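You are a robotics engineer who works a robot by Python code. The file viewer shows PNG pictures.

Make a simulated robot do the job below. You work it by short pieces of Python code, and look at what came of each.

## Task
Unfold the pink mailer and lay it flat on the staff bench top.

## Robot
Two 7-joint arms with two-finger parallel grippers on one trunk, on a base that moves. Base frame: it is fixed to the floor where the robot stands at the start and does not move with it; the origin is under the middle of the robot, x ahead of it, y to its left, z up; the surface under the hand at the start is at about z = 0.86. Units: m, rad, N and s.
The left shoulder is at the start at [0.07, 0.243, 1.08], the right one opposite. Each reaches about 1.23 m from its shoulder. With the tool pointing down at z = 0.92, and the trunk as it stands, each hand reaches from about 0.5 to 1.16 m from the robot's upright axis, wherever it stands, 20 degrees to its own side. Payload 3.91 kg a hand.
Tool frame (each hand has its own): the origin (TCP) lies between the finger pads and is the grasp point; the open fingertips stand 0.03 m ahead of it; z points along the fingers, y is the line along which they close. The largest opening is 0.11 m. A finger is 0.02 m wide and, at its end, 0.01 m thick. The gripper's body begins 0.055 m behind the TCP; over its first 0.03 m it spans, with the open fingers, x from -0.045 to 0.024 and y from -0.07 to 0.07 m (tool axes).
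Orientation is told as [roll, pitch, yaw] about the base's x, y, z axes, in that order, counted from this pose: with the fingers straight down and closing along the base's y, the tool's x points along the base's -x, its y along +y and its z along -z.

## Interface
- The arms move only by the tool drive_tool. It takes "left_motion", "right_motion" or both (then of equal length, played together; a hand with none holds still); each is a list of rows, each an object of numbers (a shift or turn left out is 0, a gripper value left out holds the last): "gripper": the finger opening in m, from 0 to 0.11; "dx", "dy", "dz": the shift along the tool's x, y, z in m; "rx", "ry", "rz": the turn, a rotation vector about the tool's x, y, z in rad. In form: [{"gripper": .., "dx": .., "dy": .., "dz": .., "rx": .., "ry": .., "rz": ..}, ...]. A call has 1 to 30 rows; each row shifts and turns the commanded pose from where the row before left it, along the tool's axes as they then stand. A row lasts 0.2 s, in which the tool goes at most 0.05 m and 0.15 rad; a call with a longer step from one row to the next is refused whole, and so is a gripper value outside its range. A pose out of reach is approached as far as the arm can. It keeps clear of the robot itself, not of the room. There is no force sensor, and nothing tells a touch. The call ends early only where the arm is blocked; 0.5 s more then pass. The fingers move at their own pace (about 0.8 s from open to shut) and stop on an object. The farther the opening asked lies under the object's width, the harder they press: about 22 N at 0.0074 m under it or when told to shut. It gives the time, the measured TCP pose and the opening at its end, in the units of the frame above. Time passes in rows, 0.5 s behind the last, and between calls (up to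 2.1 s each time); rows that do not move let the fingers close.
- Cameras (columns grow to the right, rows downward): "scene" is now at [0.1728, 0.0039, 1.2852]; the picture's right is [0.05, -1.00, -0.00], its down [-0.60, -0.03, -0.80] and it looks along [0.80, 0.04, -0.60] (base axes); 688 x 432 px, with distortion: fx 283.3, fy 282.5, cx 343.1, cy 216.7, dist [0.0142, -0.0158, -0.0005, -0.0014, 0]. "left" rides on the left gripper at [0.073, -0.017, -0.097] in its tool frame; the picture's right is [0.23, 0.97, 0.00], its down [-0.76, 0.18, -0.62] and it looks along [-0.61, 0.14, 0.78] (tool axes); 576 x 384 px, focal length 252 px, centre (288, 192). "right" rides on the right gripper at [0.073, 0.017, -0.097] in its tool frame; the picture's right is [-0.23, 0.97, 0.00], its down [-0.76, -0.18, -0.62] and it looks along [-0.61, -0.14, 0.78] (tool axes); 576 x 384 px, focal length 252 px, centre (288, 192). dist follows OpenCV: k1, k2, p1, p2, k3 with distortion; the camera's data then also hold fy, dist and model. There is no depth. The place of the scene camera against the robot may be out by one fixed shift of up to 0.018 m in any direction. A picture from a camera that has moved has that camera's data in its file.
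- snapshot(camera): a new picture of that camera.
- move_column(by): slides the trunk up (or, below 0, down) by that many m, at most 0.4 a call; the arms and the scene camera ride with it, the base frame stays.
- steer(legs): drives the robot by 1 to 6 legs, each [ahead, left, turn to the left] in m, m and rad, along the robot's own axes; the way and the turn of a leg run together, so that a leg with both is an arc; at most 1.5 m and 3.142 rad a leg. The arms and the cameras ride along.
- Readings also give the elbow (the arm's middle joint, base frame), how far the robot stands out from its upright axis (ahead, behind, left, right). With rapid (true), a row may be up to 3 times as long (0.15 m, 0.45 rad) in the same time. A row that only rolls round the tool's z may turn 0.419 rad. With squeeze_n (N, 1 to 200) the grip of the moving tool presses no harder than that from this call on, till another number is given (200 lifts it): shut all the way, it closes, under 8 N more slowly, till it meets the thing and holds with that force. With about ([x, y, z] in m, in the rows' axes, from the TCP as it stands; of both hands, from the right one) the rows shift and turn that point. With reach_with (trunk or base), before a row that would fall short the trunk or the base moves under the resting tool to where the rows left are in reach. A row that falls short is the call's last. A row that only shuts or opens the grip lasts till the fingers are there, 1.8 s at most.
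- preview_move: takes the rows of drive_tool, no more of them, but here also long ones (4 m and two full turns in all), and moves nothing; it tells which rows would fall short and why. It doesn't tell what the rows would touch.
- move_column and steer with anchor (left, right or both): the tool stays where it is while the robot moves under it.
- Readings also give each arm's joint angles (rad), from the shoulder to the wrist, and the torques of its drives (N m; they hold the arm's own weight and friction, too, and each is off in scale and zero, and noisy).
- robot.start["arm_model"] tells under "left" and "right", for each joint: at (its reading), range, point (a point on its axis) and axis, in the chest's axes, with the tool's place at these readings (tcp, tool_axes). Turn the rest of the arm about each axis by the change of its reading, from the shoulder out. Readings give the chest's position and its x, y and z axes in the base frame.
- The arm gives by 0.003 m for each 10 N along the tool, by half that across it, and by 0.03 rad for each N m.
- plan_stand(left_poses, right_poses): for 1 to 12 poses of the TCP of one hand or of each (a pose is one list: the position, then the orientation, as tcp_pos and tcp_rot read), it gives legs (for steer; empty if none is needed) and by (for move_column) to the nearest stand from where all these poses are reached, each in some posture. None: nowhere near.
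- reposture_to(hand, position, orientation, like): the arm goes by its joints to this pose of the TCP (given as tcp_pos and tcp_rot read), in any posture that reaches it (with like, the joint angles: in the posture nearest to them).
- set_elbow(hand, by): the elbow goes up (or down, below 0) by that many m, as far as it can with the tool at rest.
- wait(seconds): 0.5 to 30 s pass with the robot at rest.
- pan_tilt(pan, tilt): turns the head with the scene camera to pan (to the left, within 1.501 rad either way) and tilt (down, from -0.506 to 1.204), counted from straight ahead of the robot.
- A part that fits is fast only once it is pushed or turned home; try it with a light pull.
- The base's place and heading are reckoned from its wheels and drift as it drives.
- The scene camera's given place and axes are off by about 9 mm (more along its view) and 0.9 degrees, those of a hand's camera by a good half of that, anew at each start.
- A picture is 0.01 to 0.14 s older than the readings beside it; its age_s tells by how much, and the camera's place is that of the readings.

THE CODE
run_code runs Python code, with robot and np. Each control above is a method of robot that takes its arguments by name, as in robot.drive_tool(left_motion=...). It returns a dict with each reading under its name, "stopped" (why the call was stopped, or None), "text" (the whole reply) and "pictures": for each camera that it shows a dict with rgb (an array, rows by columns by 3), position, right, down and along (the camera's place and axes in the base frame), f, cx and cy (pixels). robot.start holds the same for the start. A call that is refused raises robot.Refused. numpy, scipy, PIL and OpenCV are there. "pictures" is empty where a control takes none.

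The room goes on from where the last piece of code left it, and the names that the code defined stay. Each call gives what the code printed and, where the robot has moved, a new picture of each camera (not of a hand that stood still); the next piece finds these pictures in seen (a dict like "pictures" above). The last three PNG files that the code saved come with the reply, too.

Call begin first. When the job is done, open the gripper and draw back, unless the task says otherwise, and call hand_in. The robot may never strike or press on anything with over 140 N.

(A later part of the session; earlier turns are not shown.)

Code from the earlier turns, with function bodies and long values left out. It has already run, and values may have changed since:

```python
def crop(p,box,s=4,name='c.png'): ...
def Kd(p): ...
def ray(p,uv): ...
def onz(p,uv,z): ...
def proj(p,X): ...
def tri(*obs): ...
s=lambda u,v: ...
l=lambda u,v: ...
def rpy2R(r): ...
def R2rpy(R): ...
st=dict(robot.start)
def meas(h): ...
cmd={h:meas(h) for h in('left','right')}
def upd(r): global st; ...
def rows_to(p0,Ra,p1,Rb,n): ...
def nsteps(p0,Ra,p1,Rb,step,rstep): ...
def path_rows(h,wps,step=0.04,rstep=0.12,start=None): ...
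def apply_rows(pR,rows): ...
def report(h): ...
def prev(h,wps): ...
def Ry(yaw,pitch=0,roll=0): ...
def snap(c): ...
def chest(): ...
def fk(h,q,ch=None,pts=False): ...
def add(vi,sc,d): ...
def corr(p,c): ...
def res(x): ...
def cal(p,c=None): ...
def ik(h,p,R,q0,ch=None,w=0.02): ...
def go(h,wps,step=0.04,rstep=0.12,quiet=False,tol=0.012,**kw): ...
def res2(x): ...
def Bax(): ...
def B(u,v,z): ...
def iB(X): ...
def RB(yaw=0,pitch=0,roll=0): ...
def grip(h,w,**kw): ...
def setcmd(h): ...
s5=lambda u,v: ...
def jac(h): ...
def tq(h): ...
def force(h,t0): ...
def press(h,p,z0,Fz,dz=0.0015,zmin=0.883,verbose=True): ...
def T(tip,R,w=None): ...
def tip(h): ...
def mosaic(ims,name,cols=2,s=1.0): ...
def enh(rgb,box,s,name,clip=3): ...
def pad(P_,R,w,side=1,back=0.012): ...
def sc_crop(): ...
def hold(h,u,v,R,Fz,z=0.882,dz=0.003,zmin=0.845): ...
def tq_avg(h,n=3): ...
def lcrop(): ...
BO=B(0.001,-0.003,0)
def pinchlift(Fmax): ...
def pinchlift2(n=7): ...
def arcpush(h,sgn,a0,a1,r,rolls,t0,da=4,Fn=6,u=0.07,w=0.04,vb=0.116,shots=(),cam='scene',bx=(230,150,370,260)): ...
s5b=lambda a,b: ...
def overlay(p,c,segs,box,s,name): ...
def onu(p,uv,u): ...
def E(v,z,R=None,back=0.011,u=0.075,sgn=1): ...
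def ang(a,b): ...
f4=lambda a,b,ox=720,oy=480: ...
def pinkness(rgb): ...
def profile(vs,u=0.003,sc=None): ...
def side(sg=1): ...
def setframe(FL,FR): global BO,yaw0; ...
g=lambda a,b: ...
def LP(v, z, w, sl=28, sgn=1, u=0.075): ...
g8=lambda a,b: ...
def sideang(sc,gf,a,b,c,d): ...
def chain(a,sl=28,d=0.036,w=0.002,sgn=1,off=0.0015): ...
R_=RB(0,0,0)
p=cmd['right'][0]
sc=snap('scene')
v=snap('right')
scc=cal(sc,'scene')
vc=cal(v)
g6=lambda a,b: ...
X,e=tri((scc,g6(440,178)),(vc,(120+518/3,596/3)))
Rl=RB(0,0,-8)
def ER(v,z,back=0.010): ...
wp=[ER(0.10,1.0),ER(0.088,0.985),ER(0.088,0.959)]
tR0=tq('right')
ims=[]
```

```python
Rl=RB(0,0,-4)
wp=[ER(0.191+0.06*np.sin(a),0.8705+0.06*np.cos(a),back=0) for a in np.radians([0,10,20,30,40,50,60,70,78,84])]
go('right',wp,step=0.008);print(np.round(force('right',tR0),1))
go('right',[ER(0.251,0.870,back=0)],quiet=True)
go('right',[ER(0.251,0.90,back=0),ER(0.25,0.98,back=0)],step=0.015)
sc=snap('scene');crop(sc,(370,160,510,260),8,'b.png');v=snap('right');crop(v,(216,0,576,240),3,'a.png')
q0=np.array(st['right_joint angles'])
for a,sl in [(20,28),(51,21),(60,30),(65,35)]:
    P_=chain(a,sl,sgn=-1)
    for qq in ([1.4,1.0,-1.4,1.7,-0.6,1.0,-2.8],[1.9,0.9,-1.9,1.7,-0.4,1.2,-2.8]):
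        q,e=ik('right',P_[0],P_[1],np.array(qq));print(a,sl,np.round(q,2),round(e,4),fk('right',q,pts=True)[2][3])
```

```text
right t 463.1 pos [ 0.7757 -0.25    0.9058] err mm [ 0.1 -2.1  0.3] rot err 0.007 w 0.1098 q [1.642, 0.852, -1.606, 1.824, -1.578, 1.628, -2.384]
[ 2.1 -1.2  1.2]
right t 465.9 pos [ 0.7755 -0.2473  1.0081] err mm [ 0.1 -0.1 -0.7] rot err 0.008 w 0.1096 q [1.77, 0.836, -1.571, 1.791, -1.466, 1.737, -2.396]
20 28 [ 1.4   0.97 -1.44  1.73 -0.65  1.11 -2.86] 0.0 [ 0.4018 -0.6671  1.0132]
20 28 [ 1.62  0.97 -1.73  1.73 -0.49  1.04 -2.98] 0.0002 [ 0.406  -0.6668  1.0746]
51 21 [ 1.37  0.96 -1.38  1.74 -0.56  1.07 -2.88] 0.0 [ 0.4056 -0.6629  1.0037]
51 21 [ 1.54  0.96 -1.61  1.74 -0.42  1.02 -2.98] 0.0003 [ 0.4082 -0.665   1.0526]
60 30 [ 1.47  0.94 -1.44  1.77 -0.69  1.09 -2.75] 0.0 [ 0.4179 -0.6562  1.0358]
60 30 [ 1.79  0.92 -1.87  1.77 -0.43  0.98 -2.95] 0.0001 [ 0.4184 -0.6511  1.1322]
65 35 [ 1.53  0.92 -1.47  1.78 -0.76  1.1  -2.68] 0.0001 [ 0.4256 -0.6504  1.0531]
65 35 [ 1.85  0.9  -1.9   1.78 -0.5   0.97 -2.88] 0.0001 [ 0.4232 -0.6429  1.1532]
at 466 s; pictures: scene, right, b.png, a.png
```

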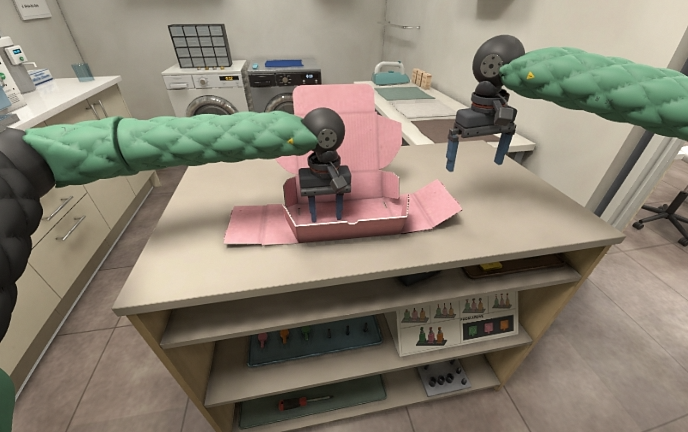

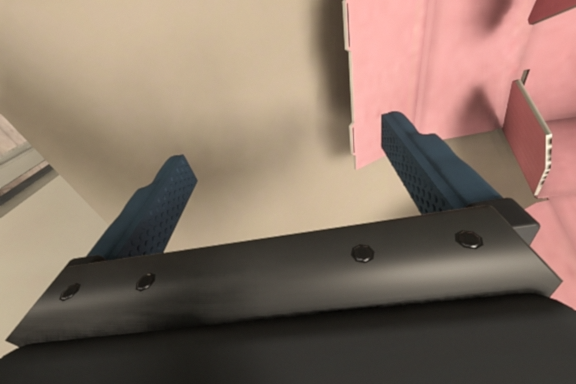

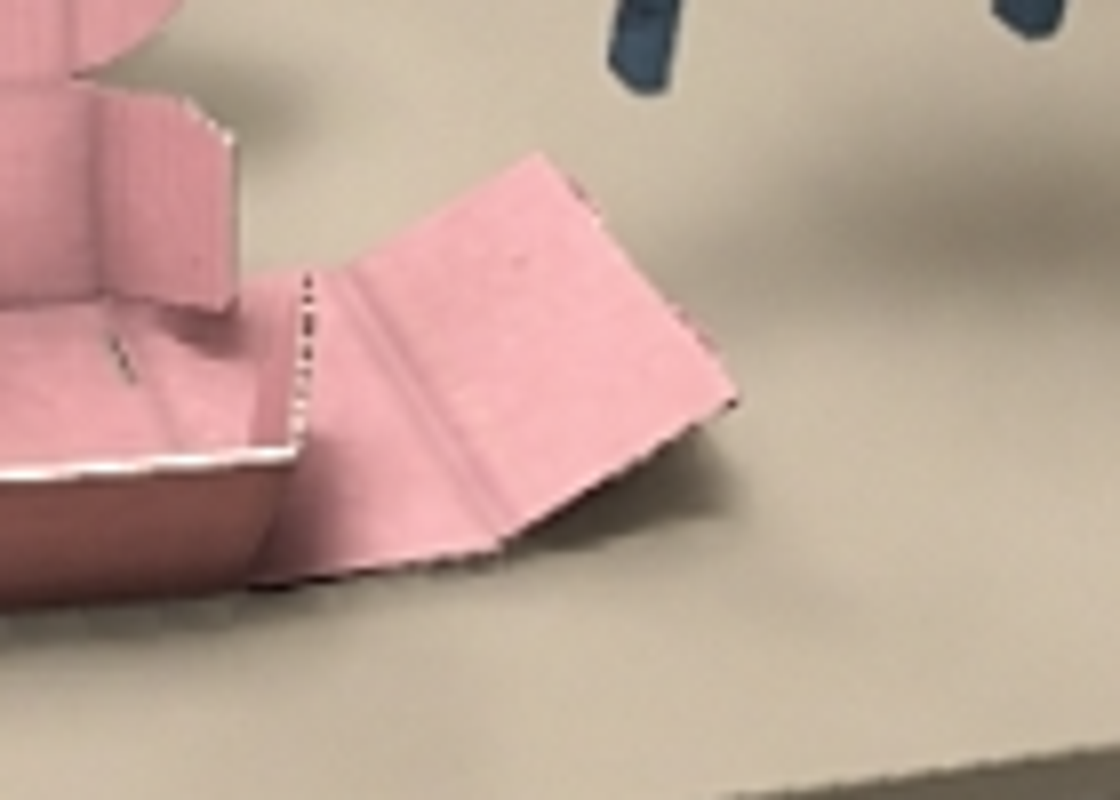

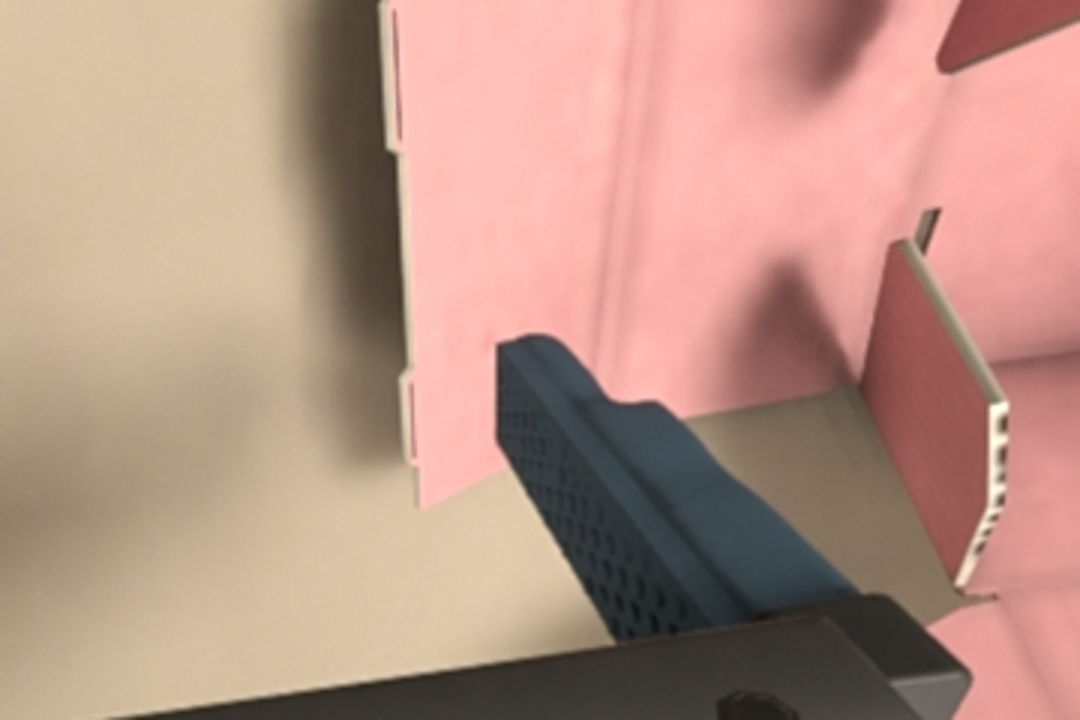

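```python
g8r=lambda a,b:(370+a/8,160+b/8)
sideang(sc,g8r,(250,587),(498,549),(498,543),(738,397))
scc=cal(sc,'scene');X,e=tri((scc,g8r(541,152)),(cal(v),(216+422/3,508/3)));print(iB(X),e)
setcmd('right')
def ch(a,sl=28,**k): return chain(a,sl,sgn=-1,**k)
wp=[LP(0.30,0.97,0.03,55,-1),ch(6,31,d=0.10,w=0.03,off=0.014),ch(6,31,w=0.03,off=0.014)]
prev('right',wp+[ch(30,30),ch(56,26)])
go('right',wp[:2],step=0.025);print(st['right_elbow'])
crop(snap('scene'),(370,140,560,260),6,'b.png')
```

```text
[[ 0.     -0.117   0.8645]
 [ 0.     -0.1915  0.8696]
 [ 0.004  -0.1934  0.8684]
 [ 0.004  -0.256   0.9145]] 4.0 36.4
[ 0.1412 -0.2578  0.9171] [0.0009, 0.0009]
every row is in reach
right t 468.4 pos [ 0.7766 -0.2454  0.9409] err mm [ 1.8 -1.   1. ] rot err 0.004 w 0.03 q [1.306, 0.995, -1.253, 1.681, -0.752, 1.253, -2.817]
[0.3828, -0.6762, 0.9967]
at 468 s; pictures: scene, right, b.png
```

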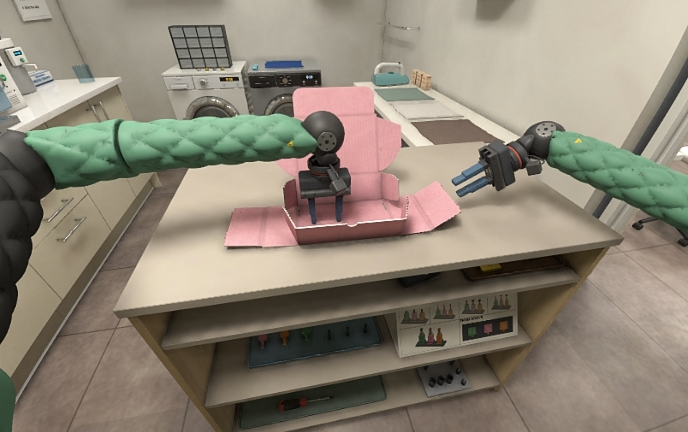

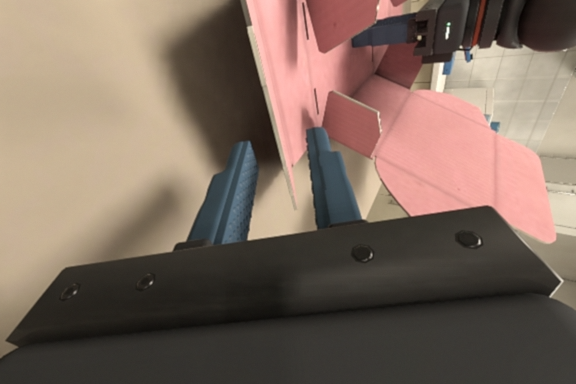

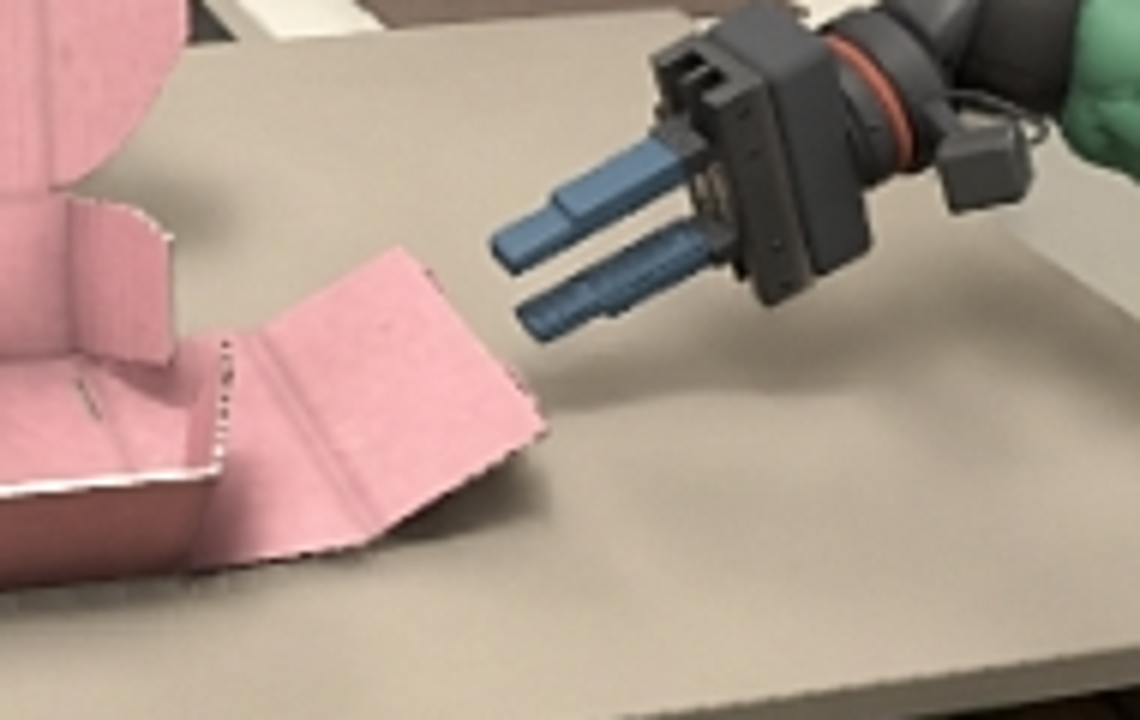

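```python
go('right',[ch(6,34,w=0.03,off=0.0145)],step=0.012);print(st['right_elbow'])
grip('right',0.001,squeeze_n=10)
cmd['right']=ch(6,34,w=0.003)[:2];t0=tq('right')
go('right',[ch(a,sl,w=0.001) for a,sl in [(12,33),(18,32),(24,31),(30,30),(36,28),(42,26),(48,24),(53,22)]],step=0.005);print(force('right',t0),st['right_width'],st['right_elbow'])
sc=snap('scene');crop(sc,(370,150,510,260),8,'a.png')
upd(robot.wait(seconds=4))
go('right',[ch(a,sl,w=0.001) for a,sl in [(46,24),(40,26),(34,28),(28,28)]],step=0.005)
grip('right',0.03,squeeze_n=200)
p,R=cmd['right'];go('right',[(p-R[:,2]*0.06,None),(p-R[:,2]*0.06+[0,0,0.05],RB(0,0,30))],step=0.015)
sc2=snap('scene');crop(sc2,(370,150,510,260),8,'b.png')
```

```text
right t 470.2 pos [ 0.7631 -0.1893  0.9113] err mm [ 0.2 -0.   2.1] rot err 0.01 w 0.03 q [1.297, 0.946, -1.295, 1.738, -0.84, 1.168, -2.756]
[0.4055, -0.6597, 0.9917]
right width 0.0027
right t 475.5 pos [ 0.7581 -0.1652  0.9495] err mm [ 0.3  0.6 -1.2] rot err 0.011 w 0.003 q [1.239, 0.929, -1.199, 1.752, -0.7, 1.119, -2.78]
[ 4.2124  6.7267 -6.1116] 0.003 [0.4073, -0.6552, 0.9736]
right t 481.6 pos [ 0.7618 -0.184   0.9316] err mm [-0.1  0.7  0.7] rot err 0.004 w 0.0026 q [1.272, 0.946, -1.248, 1.738, -0.757, 1.155, -2.773]
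right width 0.0295
right t 484.3 pos [ 0.7747 -0.2366  1.0111] err mm [ 1.6 -0.1  2.1] rot err 0.001 w 0.0295 q [1.573, 0.932, -1.361, 1.735, -1.11, 1.471, -2.525]
at 484 s; pictures: scene, right, a.png, b.png
```

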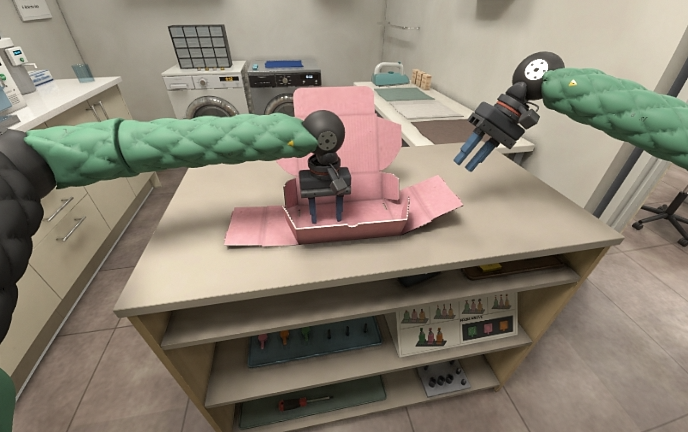

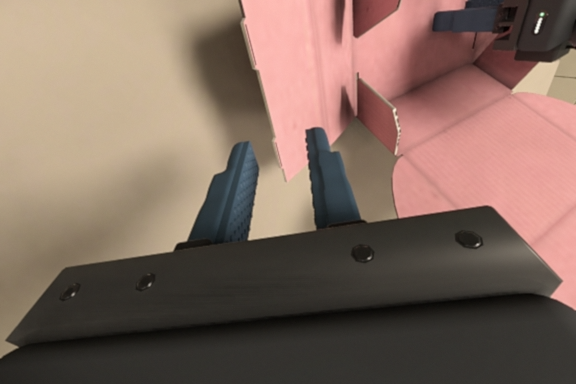

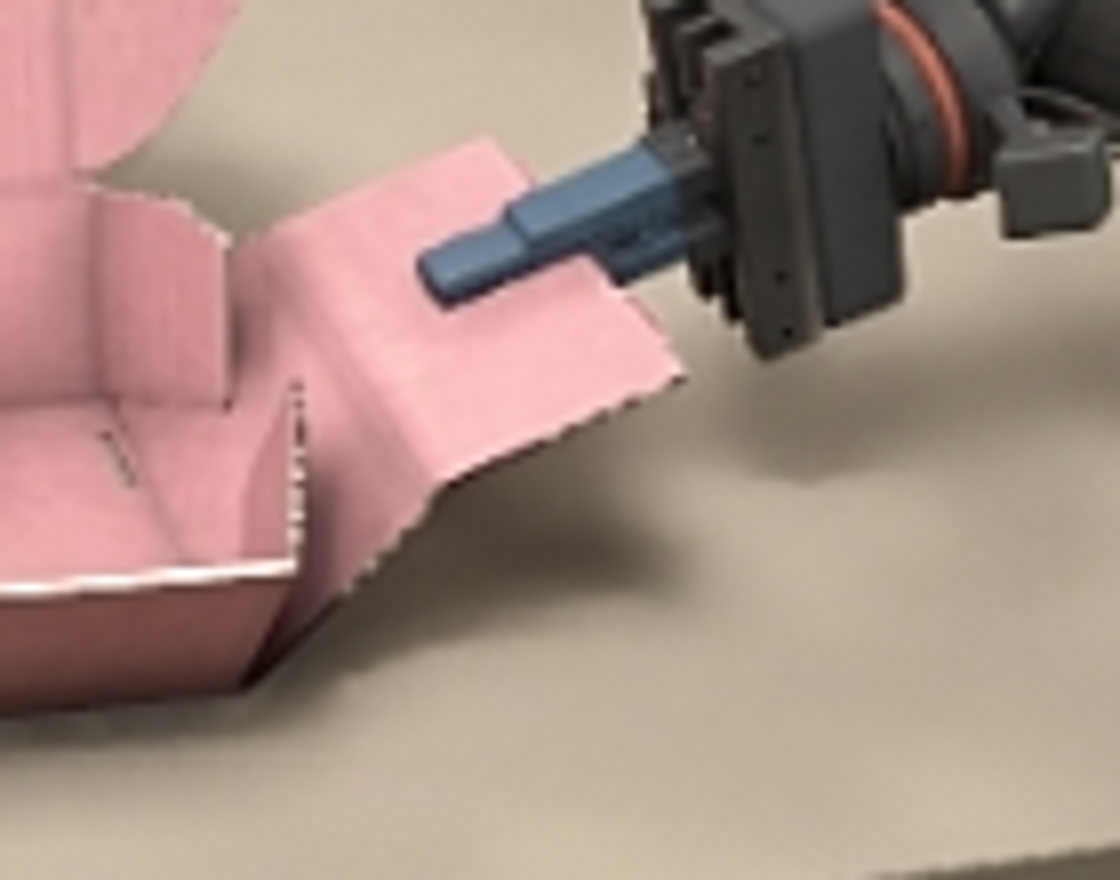

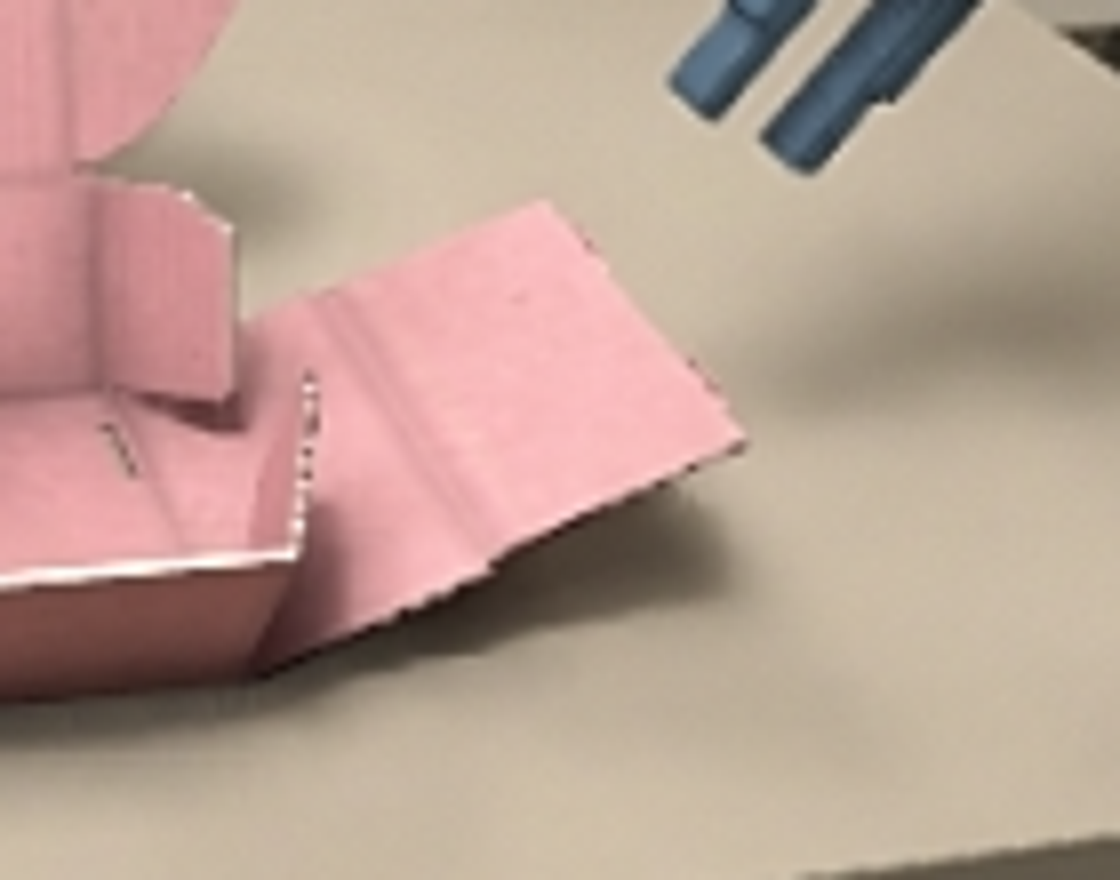

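```python
g8r=lambda a,b:(370+a/8,150+b/8)
sideang(sc2,g8r,(255,680),(492,568),(493,560),(747,441))
setcmd('right')
go('right',[T(B(0.075,-0.21,0.97),R_,0.0)]);grip('right',0.0)
go('right',[T(B(0.075,-0.2,0.91),R_)],step=0.015,quiet=True)
t0,z=hold('right',0.075,-0.199,R_,22,z=0.878)
upd(robot.wait(seconds=10))
go('right',[T(B(0.075,-0.2,0.97),R_),T(B(0.04,-0.17,1.03),R_,0.11)],step=0.02,tol=0.03)
sc=snap('scene');crop(sc,(210,130,510,270),4.5,'b.png');v=snap('right');crop(v,(0,0,576,260),2,'a.png')
```

```text
[[ 0.     -0.1196  0.8635]
 [-0.     -0.1853  0.8971]
 [ 0.004  -0.1874  0.8967]
 [ 0.004  -0.2557  0.9312]] 27.1 26.8
right t 485.8 pos [ 0.7555 -0.1542  0.9951] err mm [-0.2  2.   0.1] rot err 0.005 w 0.0 q [1.723, 0.744, -1.538, 1.84, -1.438, 1.663, -2.255]
right width 0.0
right hold 0.857 [ 0.0732 -0.1981  0.8675] [-1.4 -1.8 24.9]
right t 504.5 pos [ 0.7119 -0.1236  1.0534] err mm [-1.2  0.9 -1.6] rot err 0.008 w 0.1101 q [1.792, 0.717, -1.504, 1.901, -1.356, 1.714, -2.154]
at 505 s; pictures: scene, right, b.png, a.png
```

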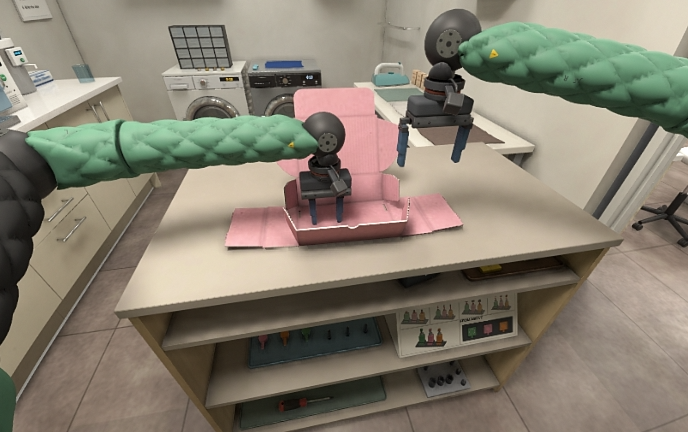

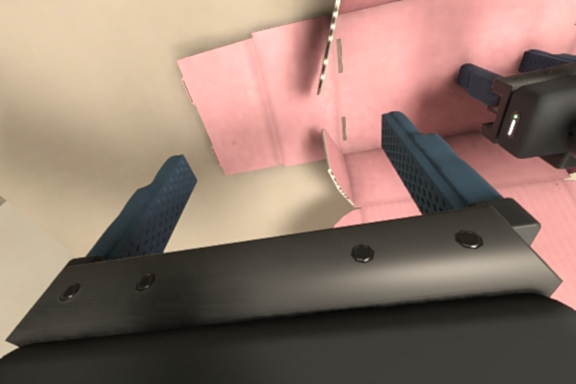

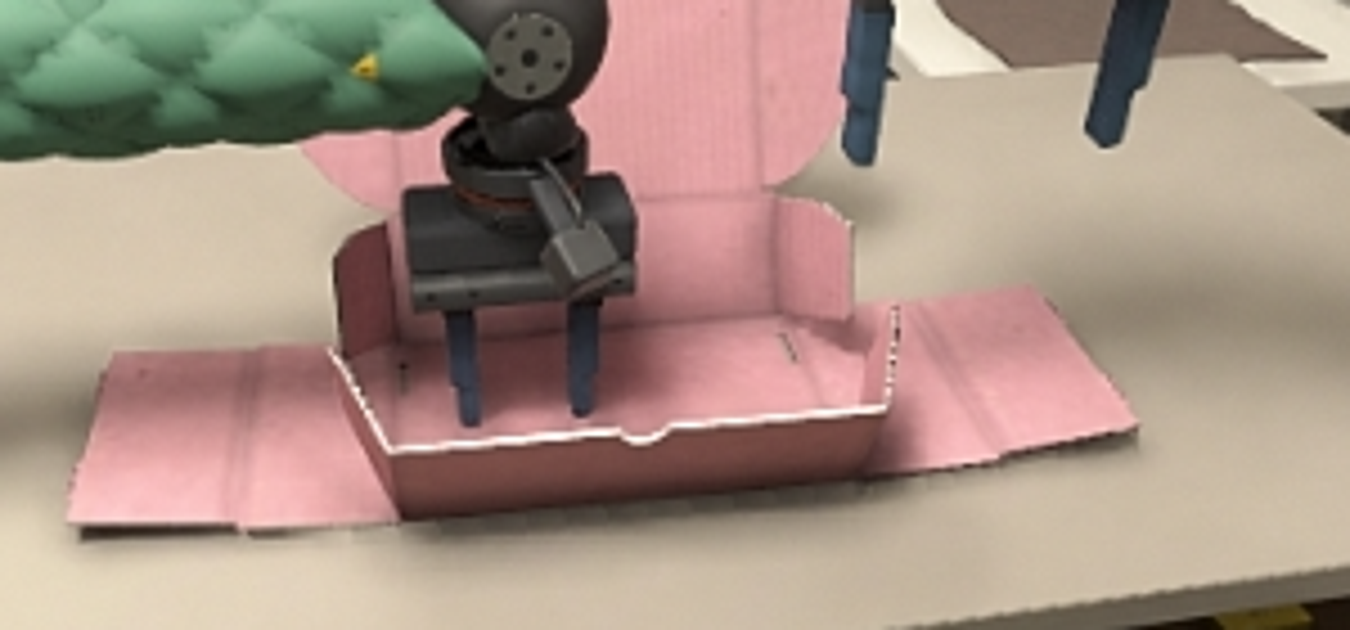

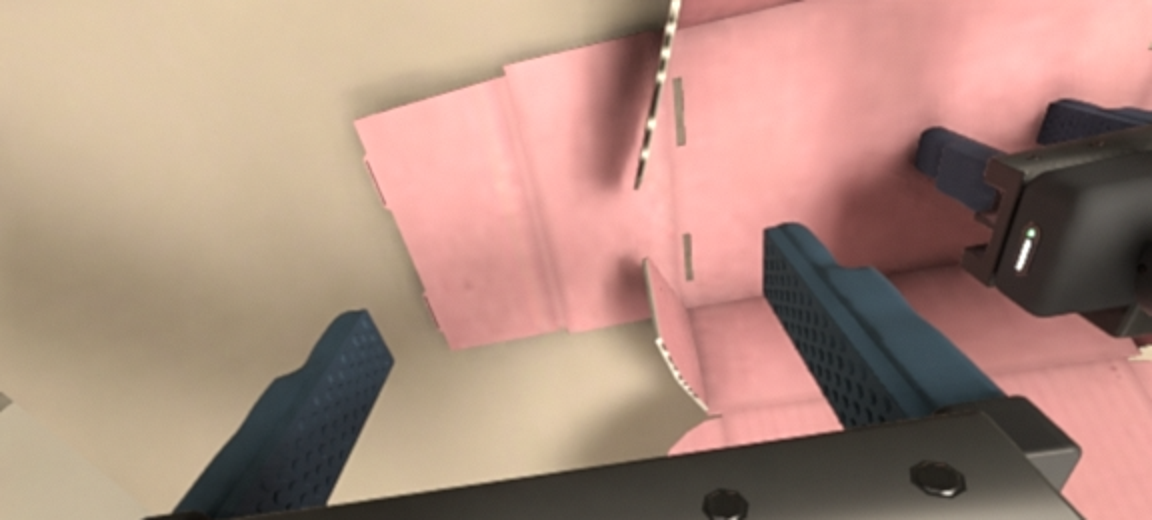

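```python
scc=cal(sc,'scene');g45=lambda a,b:(210+a/4.5,130+b/4.5);vc=cal(v)
def onv(p,uv,vv):
    o,d=ray(p,uv);U,V=Bax();t=(vv-(o-BO)@V)/(d@V);return iB(o+d*t)
def wall_angle(cam,uv,u0,sgn):
    best=min(((np.linalg.norm(proj(cam,B(u0+sgn*0.0725*np.sin(b),vv,0.8665+0.0725*np.cos(b)))[0]-uv),np.degrees(b),vv) for b in np.radians(np.arange(-10,95,1.)) for vv in (-0.115,0.115)))
    return np.round(best,2)
print('front',wall_angle(scc,g45(885,408),0,-1),wall_angle(scc,g45(392,453),0,-1))
print('back',wall_angle(scc,g45(778,197),0.15,1),wall_angle(vc,(355,206),0.15,1))
for n,a,b in [('BR ear top',(852,224),(659,342)),('BR ear bot',(850,316),(646,259)),('FR ear top',(896,308),(645,155)),('R flap front',(1139,425),(355,121)),('R flap back',(1030,285),(452,350)),('R H front',(1000,460),(504,66))]:
    X,e=tri((scc,g45(*a)),(vc,np.array(b)/2));print(n,iB(X),e)
print(iB(onz(vc,(693/2,308/2),0.868)),iB(onz(vc,(676/2,30/2),0.868)))
```

```text
front [ 2.03 23.   -0.12] [ 0.95 24.    0.12]
back [ 0.04 19.   -0.12] [ 0.33 28.   -0.12]
BR ear top [ 0.1155 -0.1397  0.9474] [0.0004, 0.0004]
BR ear bot [ 0.0936 -0.1378  0.9008] [0.0, 0.0]
FR ear top [ 0.0282 -0.1345  0.9485] [0.0004, 0.0004]
R flap front [ 0.0006 -0.2671  0.8804] [0.0006, 0.0006]
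R flap back [ 0.1399 -0.27    0.8804] [0.0002, 0.0002]
R H front [-0.0048 -0.1901  0.8706] [0.0004, 0.0004]
[ 0.15   -0.1109  0.868 ] [-0.0008 -0.1078  0.868 ]
at 505 s; pictures: none, as the robot has not moved
```

```python
def WF(beta,front=True):
    b=np.radians(beta);s_=-1 if front else 1
    return np.array([0.0 if front else 0.15,0,0.8665]),np.array([s_*np.sin(b),0,np.cos(b)]),np.array([-s_*np.cos(b),0,np.sin(b)])
def earpt(beta,sgn,gam,rho,s,off,front=True):
    b,d,n=WF(beta,front);gm=np.radians(gam);o=np.array([0,sgn,0.])
    e=np.cos(gm)*o+np.sin(gm)*n;m=-np.sin(gm)*o+np.cos(gm)*n
    return B(*(b+o*0.114+s*d+rho*e+off*m))
setcmd('right');Rf=RB(0,-23,0)
go('right',[T(earpt(23,-1,75,0.048,0.095,0.016),Rf,0.0)]);grip('right',0.0)
go('right',[T(earpt(23,-1,75,0.048,0.03,0.016),Rf)],step=0.015);t0=tq('right')
go('right',[T(earpt(23,-1,gm,0.048,0.03,0.012),Rf) for gm in (65,55,45,35,25,15,5,-3,-12)],step=0.008);print(force('right',t0))
v=snap('right');crop(v,(120,0,480,240),3,'a.png');upd(robot.wait(seconds=2))
go('right',[T(earpt(23,-1,25,0.048,0.03,0.012),Rf),T(earpt(23,-1,25,0.048,0.10,0.012),Rf)],step=0.012)
go('right',[T(B(-0.02,-0.15,0.975),Rf,0.11)]);grip('right',0.11)
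v=snap('right');crop(v,(120,0,480,240),3,'b.png')
```

```text
right t 505.8 pos [ 0.6601 -0.0758  0.9981] err mm [-1.  -0.4  1.4] rot err 0.009 w 0.0 q [1.742, 0.749, -1.536, 2.196, -1.763, 1.482, -1.894]
right width 0.0
right t 507.6 pos [ 0.685  -0.0705  0.9384] err mm [-0.9 -0.5  1.5] rot err 0.01 w 0.0 q [1.663, 0.731, -1.583, 2.157, -1.864, 1.429, -1.904]
right t 511.3 pos [ 0.652  -0.1315  0.918 ] err mm [-1.1 -0.7  0.2] rot err 0.009 w 0.0 q [1.655, 0.871, -1.606, 2.26, -1.885, 1.401, -1.932]
[1.1986 0.808  5.0114]
right t 515.4 pos [ 0.6503 -0.1214  0.9948] err mm [-0.2 -1.3  1.1] rot err 0.011 w 0.0 q [1.738, 0.845, -1.536, 2.243, -1.758, 1.47, -1.943]
right t 516.5 pos [ 0.64   -0.1198  0.9986] err mm [-0.6 -0.1  0.6] rot err 0.006 w 0.1095 q [1.745, 0.846, -1.531, 2.262, -1.747, 1.484, -1.929]
right width 0.1095
at 517 s; pictures: scene, right, a.png, b.png
```

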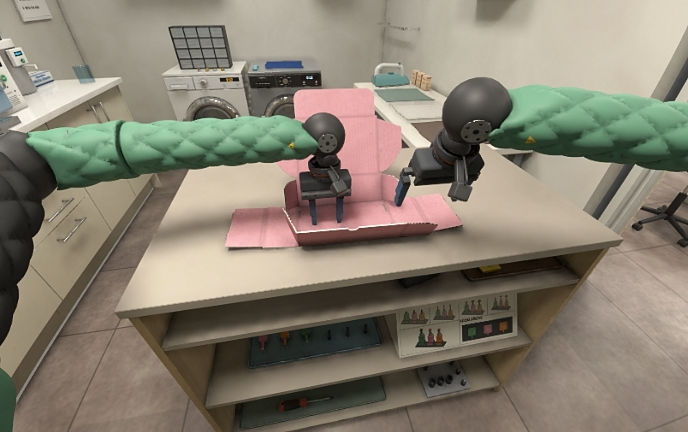

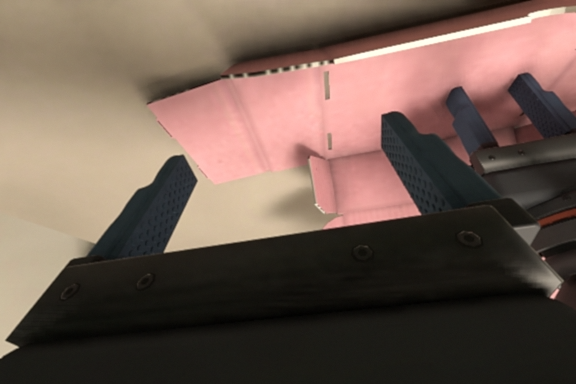

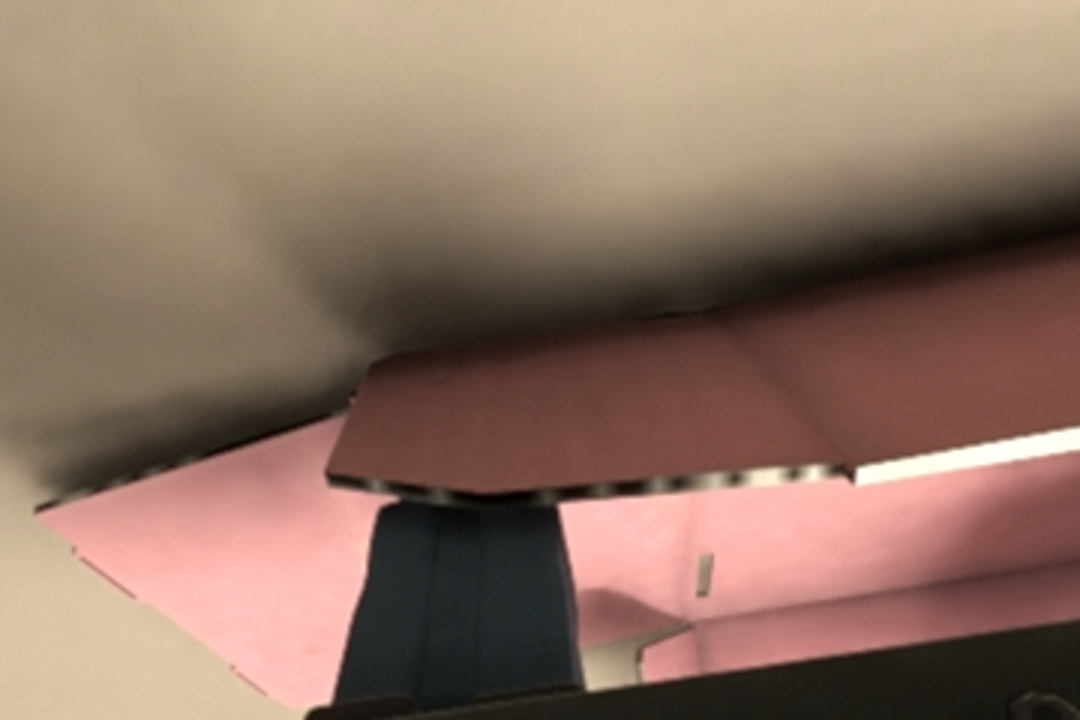

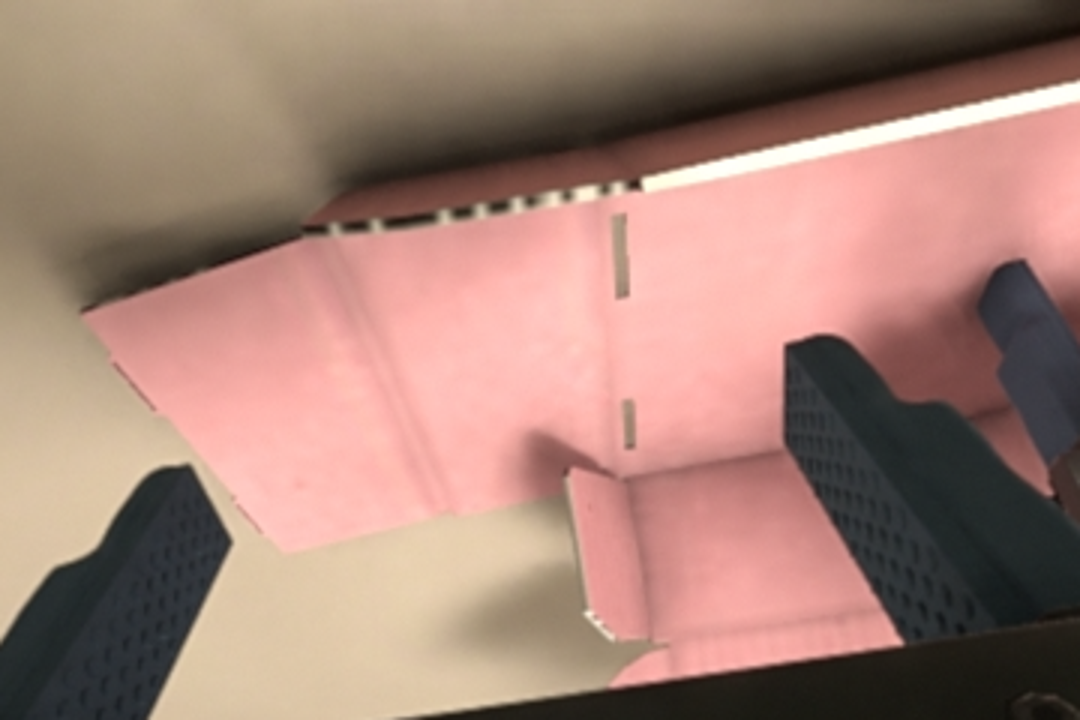

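```python
setcmd('right');Rb=RB(0,-20,0)
P1=earpt(24,-1,75,0.045,0.035,0.018,False);print(iB(P1))
go('right',[T(P1+[0,0,0.07],Rb,0.0)]);grip('right',0.0)
go('right',[T(P1,Rb)],step=0.015);t0=tq('right')
go('right',[T(earpt(24,-1,gm,0.045,0.035,of,False),Rb) for gm,of in [(65,.013),(55,.013),(45,.013),(35,.012),(25,.011),(15,.01),(5,.009),(-3,.008),(-9,.008)]],step=0.008);print(force('right',t0))
v=snap('right');crop(v,(120,0,480,240),3,'a.png');upd(robot.wait(seconds=2))
go('right',[T(earpt(24,-1,25,0.045,0.035,0.012,False),Rb),T(B(0.11,-0.16,0.97),Rb)],step=0.012)
go('right',[T(B(0.12,-0.15,0.985),RB(0,0,0),0.11)]);grip('right',0.11)
v=snap('right');crop(v,(120,0,480,240),3,'b.png')
```

```text
[ 0.1203 -0.1083  0.918 ]
right t 518.4 pos [ 0.7698 -0.0505  1.0107] err mm [-0.3 -1.5 -0.8] rot err 0.002 w 0.0002 q [1.745, 0.628, -1.541, 1.906, -1.709, 1.477, -2.065]
right width 0.0002
right t 520.2 pos [ 0.7703 -0.0485  0.9415] err mm [ 0.2  0.5 -0. ] rot err 0.002 w 0.0002 q [1.688, 0.634, -1.597, 1.929, -1.789, 1.41, -2.035]
right t 523.7 pos [ 0.822  -0.0897  0.9228] err mm [-1.2  0.4  0.5] rot err 0.002 w 0.0002 q [1.655, 0.665, -1.602, 1.827, -1.796, 1.368, -2.161]
[-0.4316 -1.9679 -1.1998]
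right t 527.9 pos [ 0.7694 -0.1002  0.9951] err mm [-1.6  1.5  1.6] rot err 0.005 w 0.0002 q [1.728, 0.721, -1.555, 1.944, -1.724, 1.45, -2.117]
right t 529.0 pos [ 0.7848 -0.0895  1.0093] err mm [-2.2 -1.5 -0.7] rot err 0.007 w 0.1096 q [1.747, 0.607, -1.553, 1.723, -1.415, 1.656, -2.231]
right width 0.1096
at 529 s; pictures: scene, right, a.png, b.png
```

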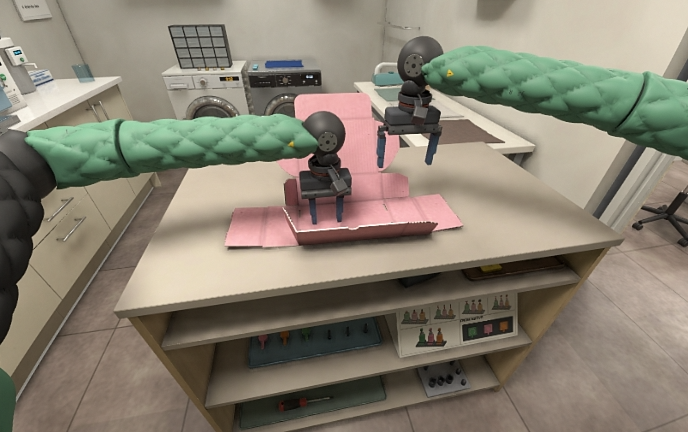

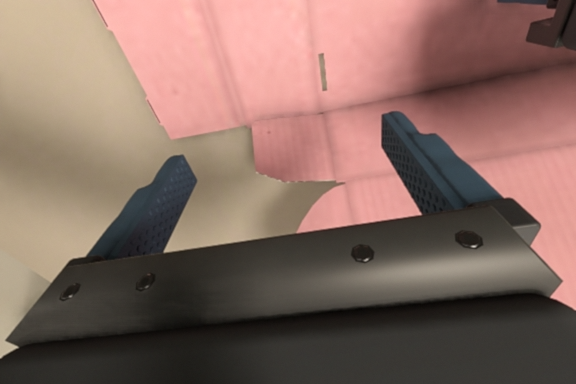

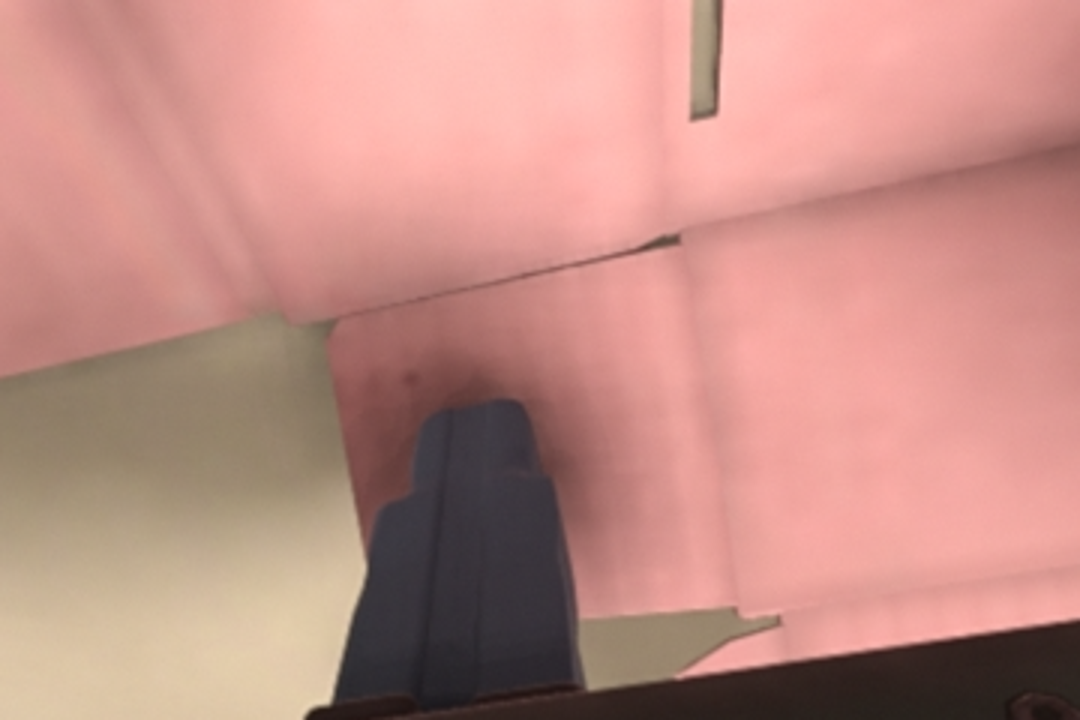

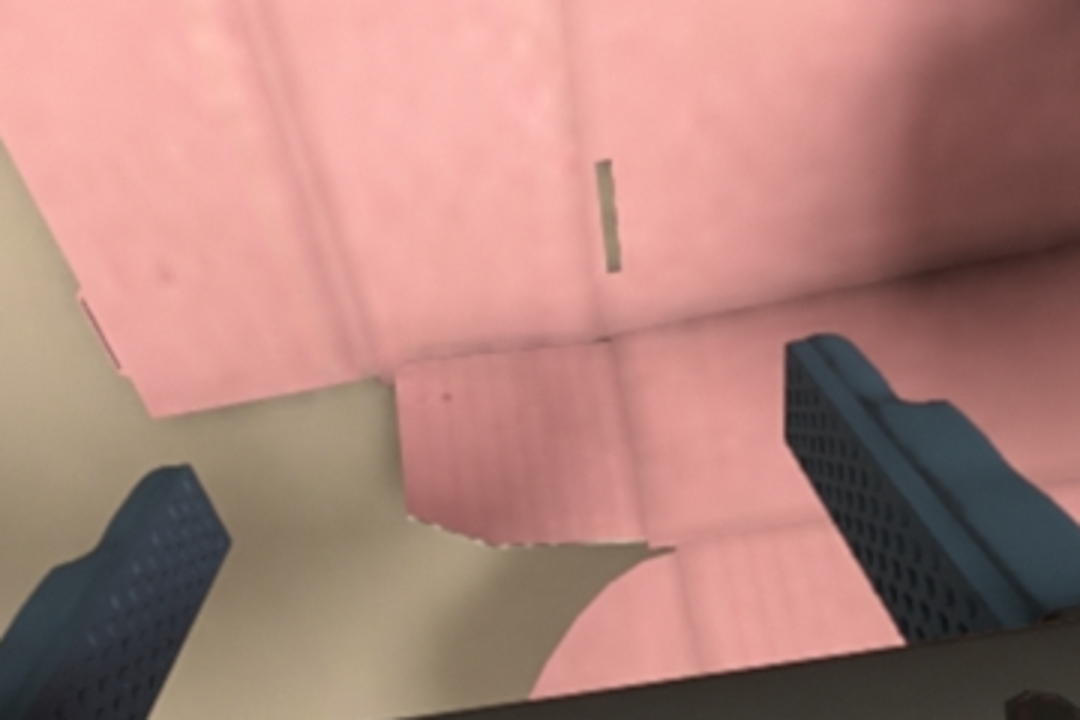

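```python
sc=snap('scene');crop(sc,(260,80,460,250),5,'a.png');scc=cal(sc,'scene');vc=cal(v)
def fit_wall(cam,uv,u0,sgn,vv):
    return min(((round(float(np.linalg.norm(proj(cam,B(u0+sgn*0.0725*np.sin(b),vv,0.8665+0.0725*np.cos(b)))[0]-uv)),2),round(float(np.degrees(b)),1)) for b in np.radians(np.arange(-10,95,.5))))
print(fit_wall(vc,(120+648/3,545/3),0.15,1,-0.114),iB(onz(vc,(120+610/3,341/3),0.868)))
def fit_ear(cam,uv,beta,sgn,front,rho=0.066,s=0.004):
    return min(((round(float(np.linalg.norm(proj(cam,earpt(beta,sgn,gm,rho,s,0.0015,front))[0]-uv)),2),gm) for gm in np.arange(-20,95,1.)))
for be in (30,35,40): print(be,fit_ear(vc,(120+396/3,368/3),be,-1,False,s=0.006),fit_ear(vc,(120+408/3,517/3),be,-1,False,s=0.057))
```

```text
(1.84, 61.0) [ 0.1536 -0.1167  0.868 ]
30 (7.16, np.float64(8.0)) (8.34, np.float64(6.0))
35 (7.18, np.float64(10.0)) (9.06, np.float64(10.0))
40 (7.29, np.float64(11.0)) (10.3, np.float64(13.0))
at 529 s; pictures: a.png
```

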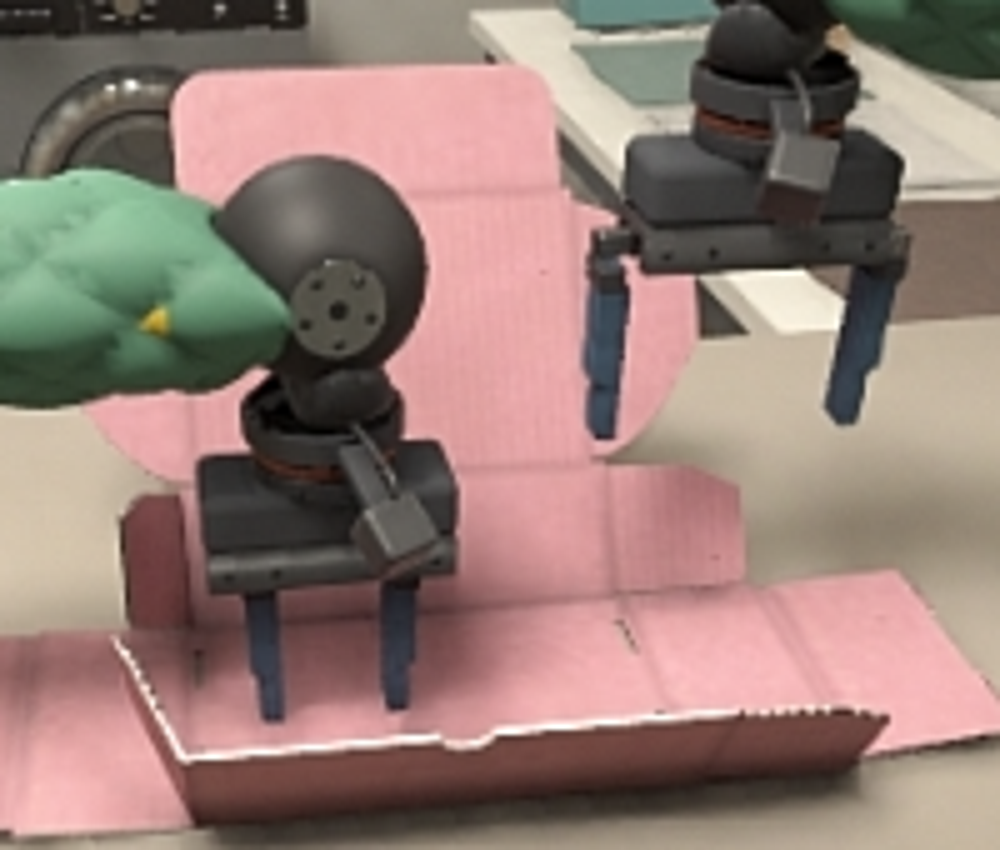

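```python
g5=lambda a,b:(260+a/5,80+b/5);h3=lambda a,b:(120+a/3,b/3);Q={}
for n,a,b in [('hinge top',(607,465),(648,545)),('hinge bot',(612,596),(610,341)),('far top',(738,487),(408,517)),('far bot',(745,578),(396,368)),('chamfer',(690,465),(500,546))]:
    X,e=tri((scc,g5(*a)),(vc,h3(*b)));Q[n]=iB(X);print(n,iB(X),e)
d=Q['hinge top']-Q['hinge bot'];print('beta',np.degrees(np.arctan2(d[0],d[2])));d/=np.linalg.norm(d)
n=np.array([-d[2],0,d[0]])
for k in('far top','far bot'):
    e=Q[k]-Q['hinge bot'];print(np.degrees(np.arctan2(e@n,-e[1])),e@d,np.hypot(e@n,e[1]))
print(onv(scc,g5(572,188),-0.108),onv(scc,g5(550,85),-0.104))
```

```text
hinge top [ 0.1969 -0.1177  0.9237] [0.0002, 0.0002]
hinge bot [ 0.1557 -0.1157  0.8641] [0.0008, 0.0008]
far top [ 0.1757 -0.1877  0.9157] [0.001, 0.001]
far bot [ 0.1432 -0.1855  0.8776] [0.0005, 0.0005]
chamfer [ 0.1853 -0.1614  0.9262] [0.0002, 0.0002]
beta 34.616245782853845
10.155943447011266 0.0557661085253808 0.0730821030903257
14.46666814878998 0.005849668139874123 0.0720778325781249
[ 0.2745 -0.108   1.0501] [ 0.3201 -0.104   1.0914]
at 529 s; pictures: none, as the robot has not moved
```

```python
setcmd('right')
wp=[T(B(0.12,-0.22,1.04),RB(0,0,25)),T(B(0.19,-0.26,1.07),RB(0,0,60))];prev('right',wp);go('right',wp,step=0.03)
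v=snap('right');crop(v,(0,0,576,384),2,'a.png');sc=snap('scene');crop(sc,(260,80,460,250),5,'b.png')
```

```text
every row is in reach
right t 532.3 pos [ 0.8834 -0.2016  1.0862] err mm [0.1 0.3 3.7] rot err 0.005 w 0.1096 q [1.447, 0.756, -1.157, 1.37, -0.78, 1.428, -2.704]
at 532 s; pictures: scene, right, a.png, b.png
```

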